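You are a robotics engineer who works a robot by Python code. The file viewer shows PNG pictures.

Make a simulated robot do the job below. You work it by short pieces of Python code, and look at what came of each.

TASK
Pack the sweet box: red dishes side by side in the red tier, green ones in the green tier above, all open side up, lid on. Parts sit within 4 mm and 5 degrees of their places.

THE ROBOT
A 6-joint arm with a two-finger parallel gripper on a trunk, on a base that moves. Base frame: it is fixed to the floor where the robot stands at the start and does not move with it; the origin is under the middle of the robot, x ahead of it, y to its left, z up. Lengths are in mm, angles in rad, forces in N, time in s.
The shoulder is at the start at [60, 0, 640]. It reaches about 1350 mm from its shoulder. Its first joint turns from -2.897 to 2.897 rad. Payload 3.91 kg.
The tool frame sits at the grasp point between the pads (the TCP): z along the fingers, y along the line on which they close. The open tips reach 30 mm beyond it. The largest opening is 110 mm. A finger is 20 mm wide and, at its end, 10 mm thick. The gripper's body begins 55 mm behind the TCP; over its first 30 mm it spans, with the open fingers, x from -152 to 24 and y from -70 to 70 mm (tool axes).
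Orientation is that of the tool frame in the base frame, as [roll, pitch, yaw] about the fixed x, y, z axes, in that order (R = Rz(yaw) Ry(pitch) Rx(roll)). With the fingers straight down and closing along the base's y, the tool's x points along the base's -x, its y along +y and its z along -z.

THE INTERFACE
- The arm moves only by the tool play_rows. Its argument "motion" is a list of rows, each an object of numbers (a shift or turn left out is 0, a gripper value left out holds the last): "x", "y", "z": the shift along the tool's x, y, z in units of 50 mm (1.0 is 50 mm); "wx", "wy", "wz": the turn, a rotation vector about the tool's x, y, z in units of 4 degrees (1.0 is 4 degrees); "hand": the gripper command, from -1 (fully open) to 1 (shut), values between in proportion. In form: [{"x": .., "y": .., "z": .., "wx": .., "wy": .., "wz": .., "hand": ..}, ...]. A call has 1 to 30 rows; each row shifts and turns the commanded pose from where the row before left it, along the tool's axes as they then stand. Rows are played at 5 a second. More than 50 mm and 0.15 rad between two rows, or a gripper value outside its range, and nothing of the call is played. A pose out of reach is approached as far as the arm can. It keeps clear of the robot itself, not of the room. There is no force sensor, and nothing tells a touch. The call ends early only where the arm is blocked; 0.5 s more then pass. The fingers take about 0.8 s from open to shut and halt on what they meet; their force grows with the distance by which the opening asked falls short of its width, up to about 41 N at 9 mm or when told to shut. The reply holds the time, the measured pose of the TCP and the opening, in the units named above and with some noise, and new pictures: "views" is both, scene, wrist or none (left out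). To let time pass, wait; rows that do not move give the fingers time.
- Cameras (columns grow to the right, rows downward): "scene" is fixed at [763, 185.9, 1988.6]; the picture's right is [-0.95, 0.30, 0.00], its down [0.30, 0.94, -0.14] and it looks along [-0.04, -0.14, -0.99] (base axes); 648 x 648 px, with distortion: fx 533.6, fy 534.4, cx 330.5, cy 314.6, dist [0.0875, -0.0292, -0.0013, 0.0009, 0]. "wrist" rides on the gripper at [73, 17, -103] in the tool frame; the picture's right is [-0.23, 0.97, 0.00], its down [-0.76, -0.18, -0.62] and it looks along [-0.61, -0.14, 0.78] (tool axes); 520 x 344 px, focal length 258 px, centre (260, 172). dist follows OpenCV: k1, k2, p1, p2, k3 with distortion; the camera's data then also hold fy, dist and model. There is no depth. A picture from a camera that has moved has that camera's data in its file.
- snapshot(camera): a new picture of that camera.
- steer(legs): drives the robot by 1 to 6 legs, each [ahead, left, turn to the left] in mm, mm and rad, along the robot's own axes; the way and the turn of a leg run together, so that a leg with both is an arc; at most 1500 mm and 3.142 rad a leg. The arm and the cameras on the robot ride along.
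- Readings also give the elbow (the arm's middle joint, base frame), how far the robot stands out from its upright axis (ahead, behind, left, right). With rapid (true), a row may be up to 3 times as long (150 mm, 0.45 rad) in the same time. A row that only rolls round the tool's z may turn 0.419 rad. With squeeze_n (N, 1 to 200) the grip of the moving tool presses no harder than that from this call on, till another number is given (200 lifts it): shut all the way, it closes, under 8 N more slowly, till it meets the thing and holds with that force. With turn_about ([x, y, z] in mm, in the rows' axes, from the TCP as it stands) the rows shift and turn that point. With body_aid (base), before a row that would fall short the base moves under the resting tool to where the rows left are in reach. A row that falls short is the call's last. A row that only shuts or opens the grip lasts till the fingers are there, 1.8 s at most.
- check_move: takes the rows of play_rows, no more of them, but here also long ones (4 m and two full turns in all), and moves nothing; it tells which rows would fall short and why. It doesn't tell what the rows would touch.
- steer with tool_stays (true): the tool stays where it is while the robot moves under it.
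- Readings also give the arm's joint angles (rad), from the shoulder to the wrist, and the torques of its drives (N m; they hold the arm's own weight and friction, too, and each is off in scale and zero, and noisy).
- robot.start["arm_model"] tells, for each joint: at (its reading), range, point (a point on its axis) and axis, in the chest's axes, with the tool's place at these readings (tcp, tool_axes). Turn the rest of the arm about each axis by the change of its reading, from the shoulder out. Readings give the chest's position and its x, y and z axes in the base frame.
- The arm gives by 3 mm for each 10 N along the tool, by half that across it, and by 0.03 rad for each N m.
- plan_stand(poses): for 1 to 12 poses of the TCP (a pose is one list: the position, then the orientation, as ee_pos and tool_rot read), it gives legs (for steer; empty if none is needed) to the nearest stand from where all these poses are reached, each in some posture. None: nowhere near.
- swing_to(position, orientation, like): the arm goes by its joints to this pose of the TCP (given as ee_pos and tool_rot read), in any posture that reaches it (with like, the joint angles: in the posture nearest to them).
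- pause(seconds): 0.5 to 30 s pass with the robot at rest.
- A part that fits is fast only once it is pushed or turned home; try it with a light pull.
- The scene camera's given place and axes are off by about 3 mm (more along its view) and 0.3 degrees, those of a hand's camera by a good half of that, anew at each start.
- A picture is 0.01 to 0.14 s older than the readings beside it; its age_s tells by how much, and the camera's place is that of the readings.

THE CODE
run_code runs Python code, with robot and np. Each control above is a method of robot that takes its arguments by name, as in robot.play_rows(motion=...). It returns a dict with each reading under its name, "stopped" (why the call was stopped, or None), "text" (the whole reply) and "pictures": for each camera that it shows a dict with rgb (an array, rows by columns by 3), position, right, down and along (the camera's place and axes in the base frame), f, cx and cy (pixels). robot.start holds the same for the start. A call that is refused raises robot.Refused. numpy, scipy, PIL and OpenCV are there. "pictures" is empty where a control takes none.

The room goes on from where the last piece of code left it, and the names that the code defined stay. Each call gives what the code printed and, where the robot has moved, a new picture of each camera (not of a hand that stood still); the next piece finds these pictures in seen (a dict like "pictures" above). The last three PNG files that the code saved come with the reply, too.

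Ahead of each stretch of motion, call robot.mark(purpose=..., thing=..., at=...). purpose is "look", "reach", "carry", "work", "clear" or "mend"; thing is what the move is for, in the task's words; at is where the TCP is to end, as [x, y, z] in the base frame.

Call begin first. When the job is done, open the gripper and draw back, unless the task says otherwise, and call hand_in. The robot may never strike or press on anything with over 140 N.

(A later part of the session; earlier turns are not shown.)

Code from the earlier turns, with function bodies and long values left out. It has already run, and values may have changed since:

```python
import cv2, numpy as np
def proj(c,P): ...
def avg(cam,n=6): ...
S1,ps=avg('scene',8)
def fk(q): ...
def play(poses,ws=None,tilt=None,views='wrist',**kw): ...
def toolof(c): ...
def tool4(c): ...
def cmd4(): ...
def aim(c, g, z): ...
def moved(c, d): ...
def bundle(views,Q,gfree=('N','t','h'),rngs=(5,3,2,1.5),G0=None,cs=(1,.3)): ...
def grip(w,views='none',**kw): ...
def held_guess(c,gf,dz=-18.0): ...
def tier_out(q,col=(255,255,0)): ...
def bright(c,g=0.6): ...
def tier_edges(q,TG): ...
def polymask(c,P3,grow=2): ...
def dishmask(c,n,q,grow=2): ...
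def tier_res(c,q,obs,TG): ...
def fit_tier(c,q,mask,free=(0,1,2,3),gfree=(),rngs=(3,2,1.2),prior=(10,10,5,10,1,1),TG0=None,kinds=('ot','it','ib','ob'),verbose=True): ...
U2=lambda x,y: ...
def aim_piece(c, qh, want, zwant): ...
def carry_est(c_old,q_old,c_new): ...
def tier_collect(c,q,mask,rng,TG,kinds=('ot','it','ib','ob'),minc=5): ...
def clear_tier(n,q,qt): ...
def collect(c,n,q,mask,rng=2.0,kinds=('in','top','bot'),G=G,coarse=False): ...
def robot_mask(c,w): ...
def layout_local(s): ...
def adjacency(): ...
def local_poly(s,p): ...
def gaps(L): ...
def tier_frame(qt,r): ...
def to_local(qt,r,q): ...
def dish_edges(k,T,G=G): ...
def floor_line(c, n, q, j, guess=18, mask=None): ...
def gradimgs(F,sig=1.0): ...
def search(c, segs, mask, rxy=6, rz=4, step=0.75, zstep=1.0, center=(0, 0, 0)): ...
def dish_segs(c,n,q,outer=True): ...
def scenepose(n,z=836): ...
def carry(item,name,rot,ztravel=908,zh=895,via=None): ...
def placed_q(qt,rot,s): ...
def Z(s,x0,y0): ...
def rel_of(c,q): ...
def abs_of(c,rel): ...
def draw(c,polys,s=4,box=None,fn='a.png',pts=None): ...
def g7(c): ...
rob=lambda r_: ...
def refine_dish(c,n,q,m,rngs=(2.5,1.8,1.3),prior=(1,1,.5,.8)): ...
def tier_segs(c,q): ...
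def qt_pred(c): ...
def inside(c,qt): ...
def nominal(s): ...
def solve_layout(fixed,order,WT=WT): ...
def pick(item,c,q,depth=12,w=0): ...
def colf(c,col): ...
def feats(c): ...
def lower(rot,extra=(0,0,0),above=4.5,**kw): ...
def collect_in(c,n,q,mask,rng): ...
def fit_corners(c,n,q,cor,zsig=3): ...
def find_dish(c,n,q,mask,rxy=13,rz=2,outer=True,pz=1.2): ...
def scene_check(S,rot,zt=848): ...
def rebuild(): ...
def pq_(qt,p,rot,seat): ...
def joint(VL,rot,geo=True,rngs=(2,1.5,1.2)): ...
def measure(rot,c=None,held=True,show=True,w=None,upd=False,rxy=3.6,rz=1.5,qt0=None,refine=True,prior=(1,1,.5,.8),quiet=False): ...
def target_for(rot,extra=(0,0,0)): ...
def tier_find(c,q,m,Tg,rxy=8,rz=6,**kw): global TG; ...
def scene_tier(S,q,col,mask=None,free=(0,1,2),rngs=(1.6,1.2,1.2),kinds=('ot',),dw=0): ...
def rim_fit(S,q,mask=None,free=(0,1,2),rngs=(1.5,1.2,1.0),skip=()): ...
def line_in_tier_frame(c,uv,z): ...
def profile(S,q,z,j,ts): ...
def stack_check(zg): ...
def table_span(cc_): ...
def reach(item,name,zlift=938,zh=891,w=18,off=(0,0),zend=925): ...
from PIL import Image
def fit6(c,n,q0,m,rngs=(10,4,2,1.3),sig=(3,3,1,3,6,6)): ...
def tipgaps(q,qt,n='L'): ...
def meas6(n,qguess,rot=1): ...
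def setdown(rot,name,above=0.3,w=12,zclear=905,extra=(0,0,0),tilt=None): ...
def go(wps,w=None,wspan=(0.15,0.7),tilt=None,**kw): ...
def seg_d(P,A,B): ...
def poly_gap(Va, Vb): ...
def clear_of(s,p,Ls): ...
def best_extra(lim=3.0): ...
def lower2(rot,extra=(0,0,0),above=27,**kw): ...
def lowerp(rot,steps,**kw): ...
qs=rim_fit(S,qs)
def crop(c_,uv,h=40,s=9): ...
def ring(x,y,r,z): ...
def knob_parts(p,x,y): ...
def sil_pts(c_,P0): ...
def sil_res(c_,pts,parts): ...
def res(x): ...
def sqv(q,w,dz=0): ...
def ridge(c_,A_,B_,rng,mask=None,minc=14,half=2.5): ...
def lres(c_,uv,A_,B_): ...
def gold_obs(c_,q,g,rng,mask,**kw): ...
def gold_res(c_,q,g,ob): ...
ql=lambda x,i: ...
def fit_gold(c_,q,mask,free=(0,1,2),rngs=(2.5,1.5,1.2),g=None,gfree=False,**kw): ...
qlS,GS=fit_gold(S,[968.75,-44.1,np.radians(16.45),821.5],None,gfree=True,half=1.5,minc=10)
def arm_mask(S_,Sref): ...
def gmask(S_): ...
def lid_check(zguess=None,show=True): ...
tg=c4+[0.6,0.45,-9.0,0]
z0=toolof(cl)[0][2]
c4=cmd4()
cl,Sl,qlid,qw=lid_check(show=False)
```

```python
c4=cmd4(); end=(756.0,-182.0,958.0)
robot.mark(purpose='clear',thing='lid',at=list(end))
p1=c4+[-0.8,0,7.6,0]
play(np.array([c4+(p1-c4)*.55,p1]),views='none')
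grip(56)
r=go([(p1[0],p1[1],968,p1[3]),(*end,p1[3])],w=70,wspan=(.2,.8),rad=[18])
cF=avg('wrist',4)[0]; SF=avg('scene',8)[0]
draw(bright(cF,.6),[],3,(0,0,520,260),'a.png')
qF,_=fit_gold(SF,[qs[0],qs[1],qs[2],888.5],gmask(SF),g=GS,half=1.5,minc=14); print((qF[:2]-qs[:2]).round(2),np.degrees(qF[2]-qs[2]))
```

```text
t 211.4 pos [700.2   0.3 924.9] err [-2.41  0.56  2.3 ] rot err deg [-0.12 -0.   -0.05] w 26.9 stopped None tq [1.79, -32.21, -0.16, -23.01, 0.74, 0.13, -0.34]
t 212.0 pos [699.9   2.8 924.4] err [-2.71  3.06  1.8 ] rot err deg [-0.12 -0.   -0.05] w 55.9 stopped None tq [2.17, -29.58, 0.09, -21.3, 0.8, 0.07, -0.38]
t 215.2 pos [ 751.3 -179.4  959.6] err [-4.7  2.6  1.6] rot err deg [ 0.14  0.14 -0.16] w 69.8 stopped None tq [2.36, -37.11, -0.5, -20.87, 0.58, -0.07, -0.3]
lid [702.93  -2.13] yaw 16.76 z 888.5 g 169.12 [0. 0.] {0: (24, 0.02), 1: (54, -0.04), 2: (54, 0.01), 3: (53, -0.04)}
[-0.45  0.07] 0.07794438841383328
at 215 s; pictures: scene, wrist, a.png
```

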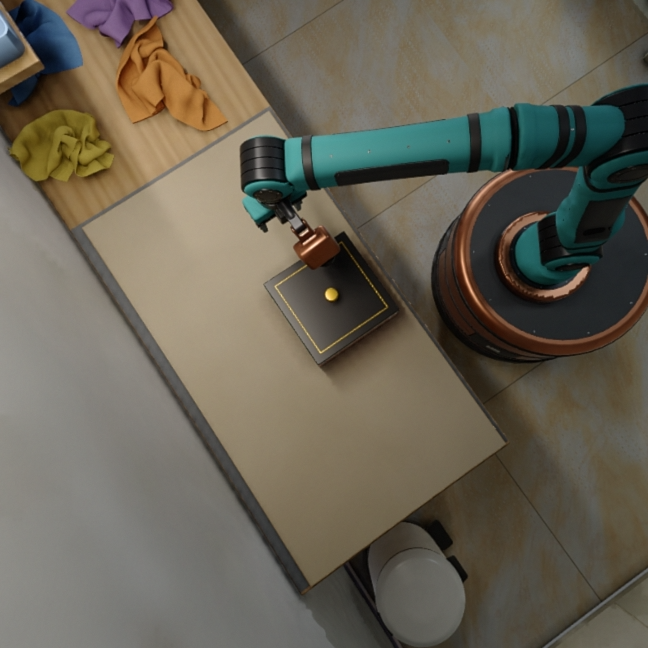

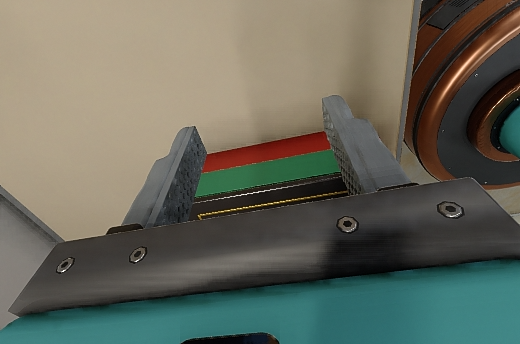

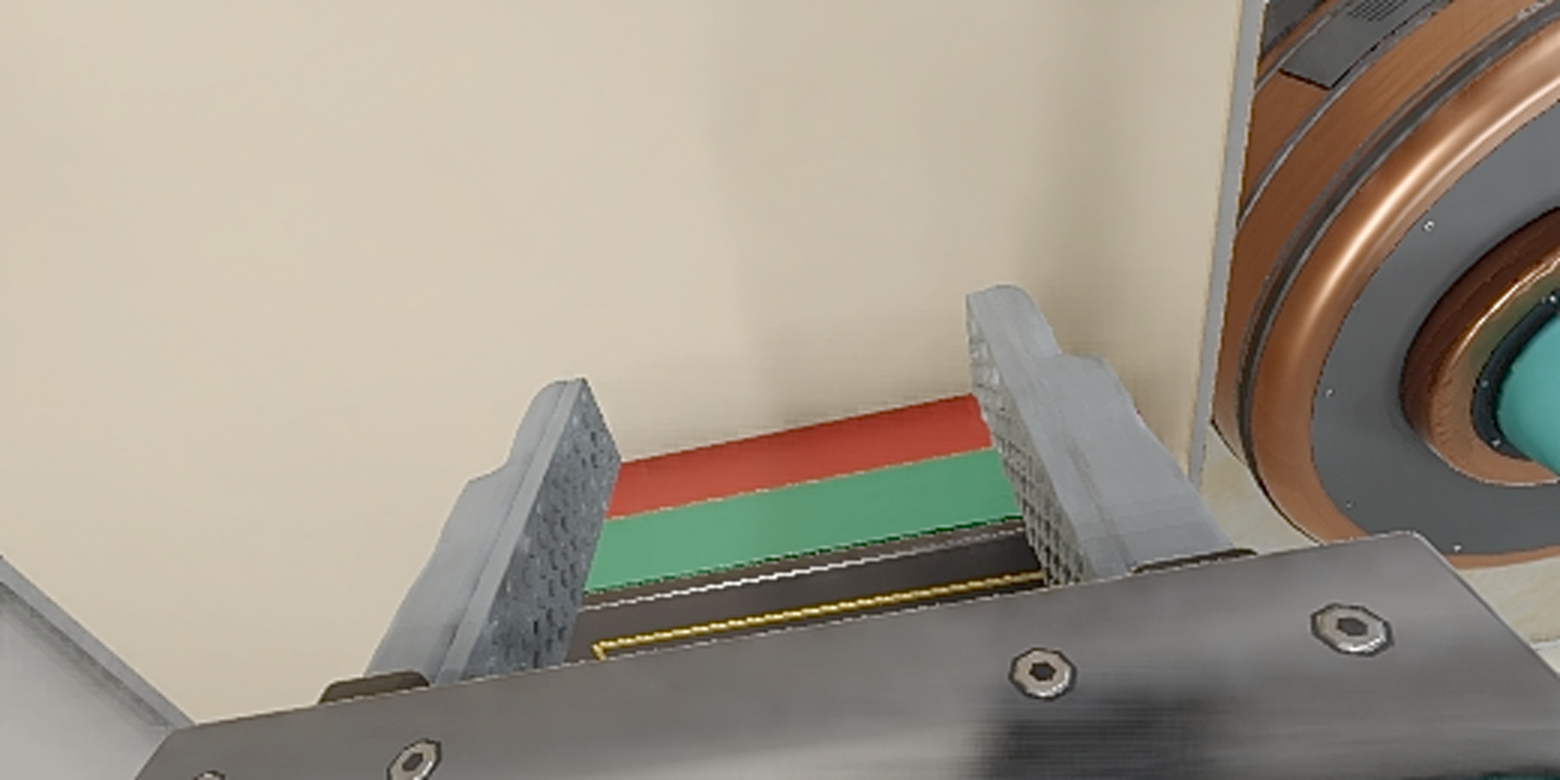

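```python
uu=np.array([np.cos(np.radians(16.95)),np.sin(np.radians(16.95))]); vv=np.array([-uu[1],uu[0]])
def side(c_,ctr,off=-102.85,s=8):
    a=np.arange(-95,80,1/s); z=np.arange(905,800,-1/s); A_,Z_=np.meshgrid(a,z)
    P=np.c_[ctr+A_.reshape(-1,1)*uu+off*vv,Z_.ravel()]; uv=proj(c_,P).astype(np.float32).reshape(*A_.shape,2)
    return cv2.remap(np.clip(bright(c_,.6)['rgb'],0,255).astype(np.uint8),uv[...,0],uv[...,1],cv2.INTER_CUBIC),a,z
im,a,z=side(cF,np.array([700.3,-2.0]))
col=im[:,(a>-40)&(a<40)].mean(1)
for zz in list(range(896,874,-1))+[850,848,846,844,842,816,814,812,810,808]: print(zz,col[np.argmin(abs(z-zz))].round(0))
for zz in range(810,901,10): k=int((905-zz)*8); cv2.line(im,(0,k),(30,k),(255,255,0),1); cv2.putText(im,str(zz),(34,k+5),0,.5,(255,255,0),1)
Image.fromarray(im).save('a.png')
q5,_=fit_gold(SF,qF,gmask(SF),g=GS,half=1.5,minc=14,free=(0,1,2,3))
Image.fromarray(np.hstack([np.clip(S1['rgb'],0,255),np.clip(SF['rgb'],0,255)]).astype(np.uint8)).save('b.png')
```

```text
896 [65. 59. 54.]
895 [66. 60. 53.]
894 [144. 140. 135.]
893 [177. 174. 169.]
892 [104.  98.  90.]
891 [80. 72. 62.]
890 [83. 73. 63.]
889 [83. 74. 62.]
888 [90. 86. 71.]
887 [ 90. 100.  79.]
886 [50. 87. 51.]
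885 [ 83. 128.  94.]
884 [118. 164. 135.]
883 [ 96. 153. 118.]
882 [ 91. 151. 115.]
881 [ 92. 152. 116.]
880 [ 93. 152. 116.]
879 [ 93. 152. 116.]
878 [ 93. 152. 116.]
877 [ 93. 152. 116.]
876 [ 93. 152. 116.]
875 [ 93. 152. 116.]
850 [143. 144. 115.]
848 [162.  99.  74.]
846 [174.  78.  58.]
844 [177.  78.  60.]
842 [176.  78.  60.]
816 [130.  46.  21.]
814 [143.  93.  70.]
812 [178. 159. 142.]
810 [166. 154. 134.]
808 [165. 154. 134.]
lid [702.89  -2.23] yaw 16.75 z 887.8 g 169.12 [0. 0.] {0: (24, 0.05), 1: (54, -0.02), 2: (54, 0.02), 3: (53, -0.01)}
at 215 s; pictures: a.png, b.png
```

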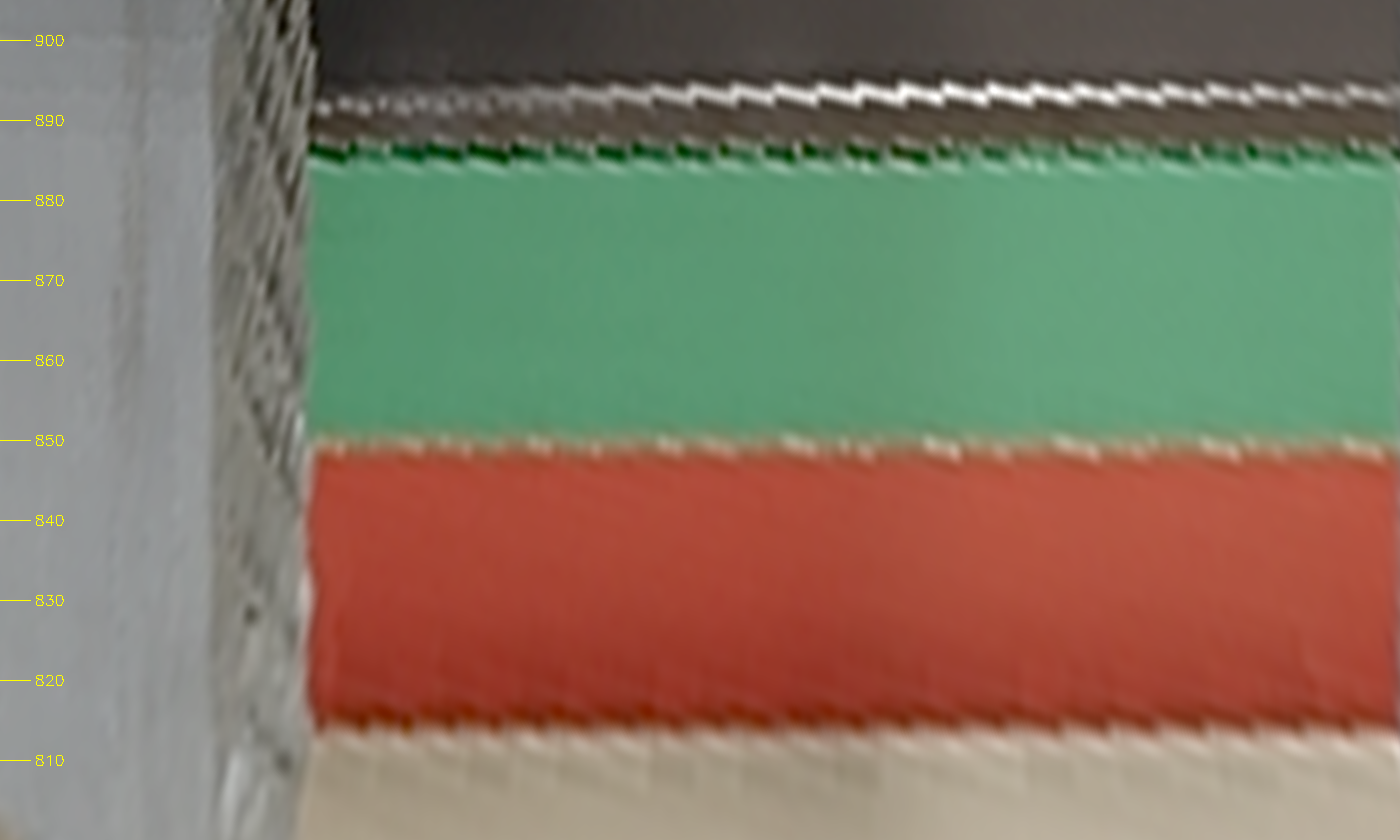

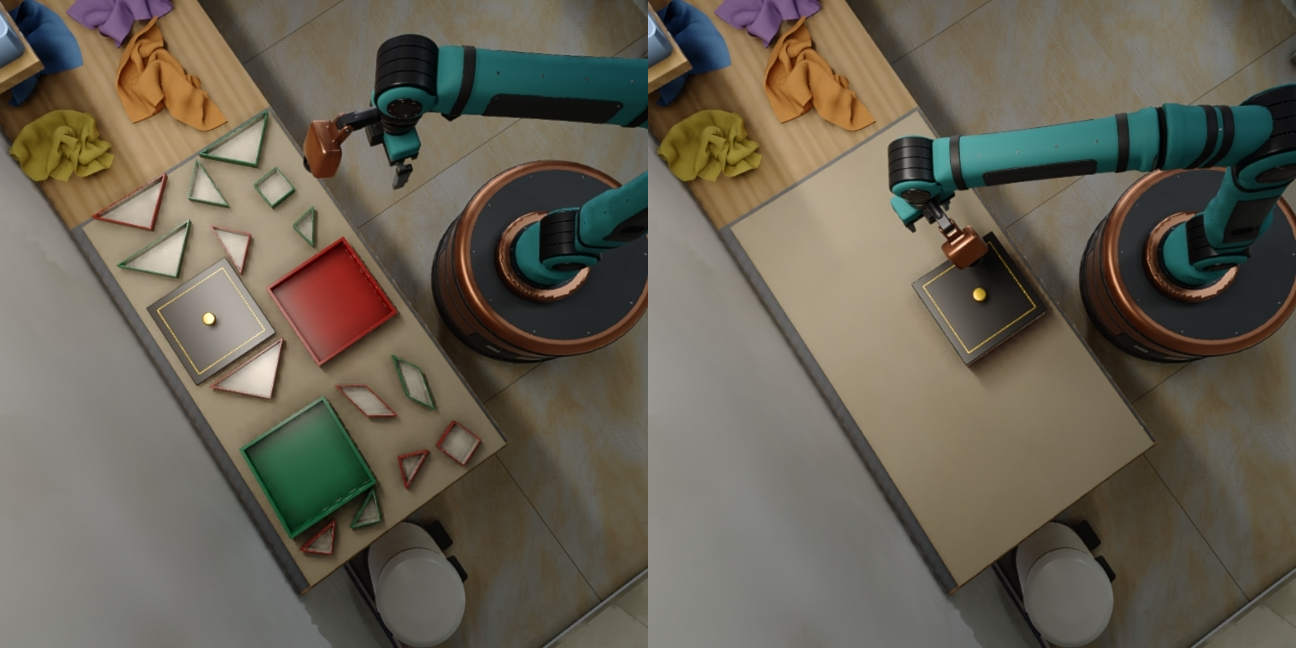

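Request:
hand_in()

```text
Handed in.
```

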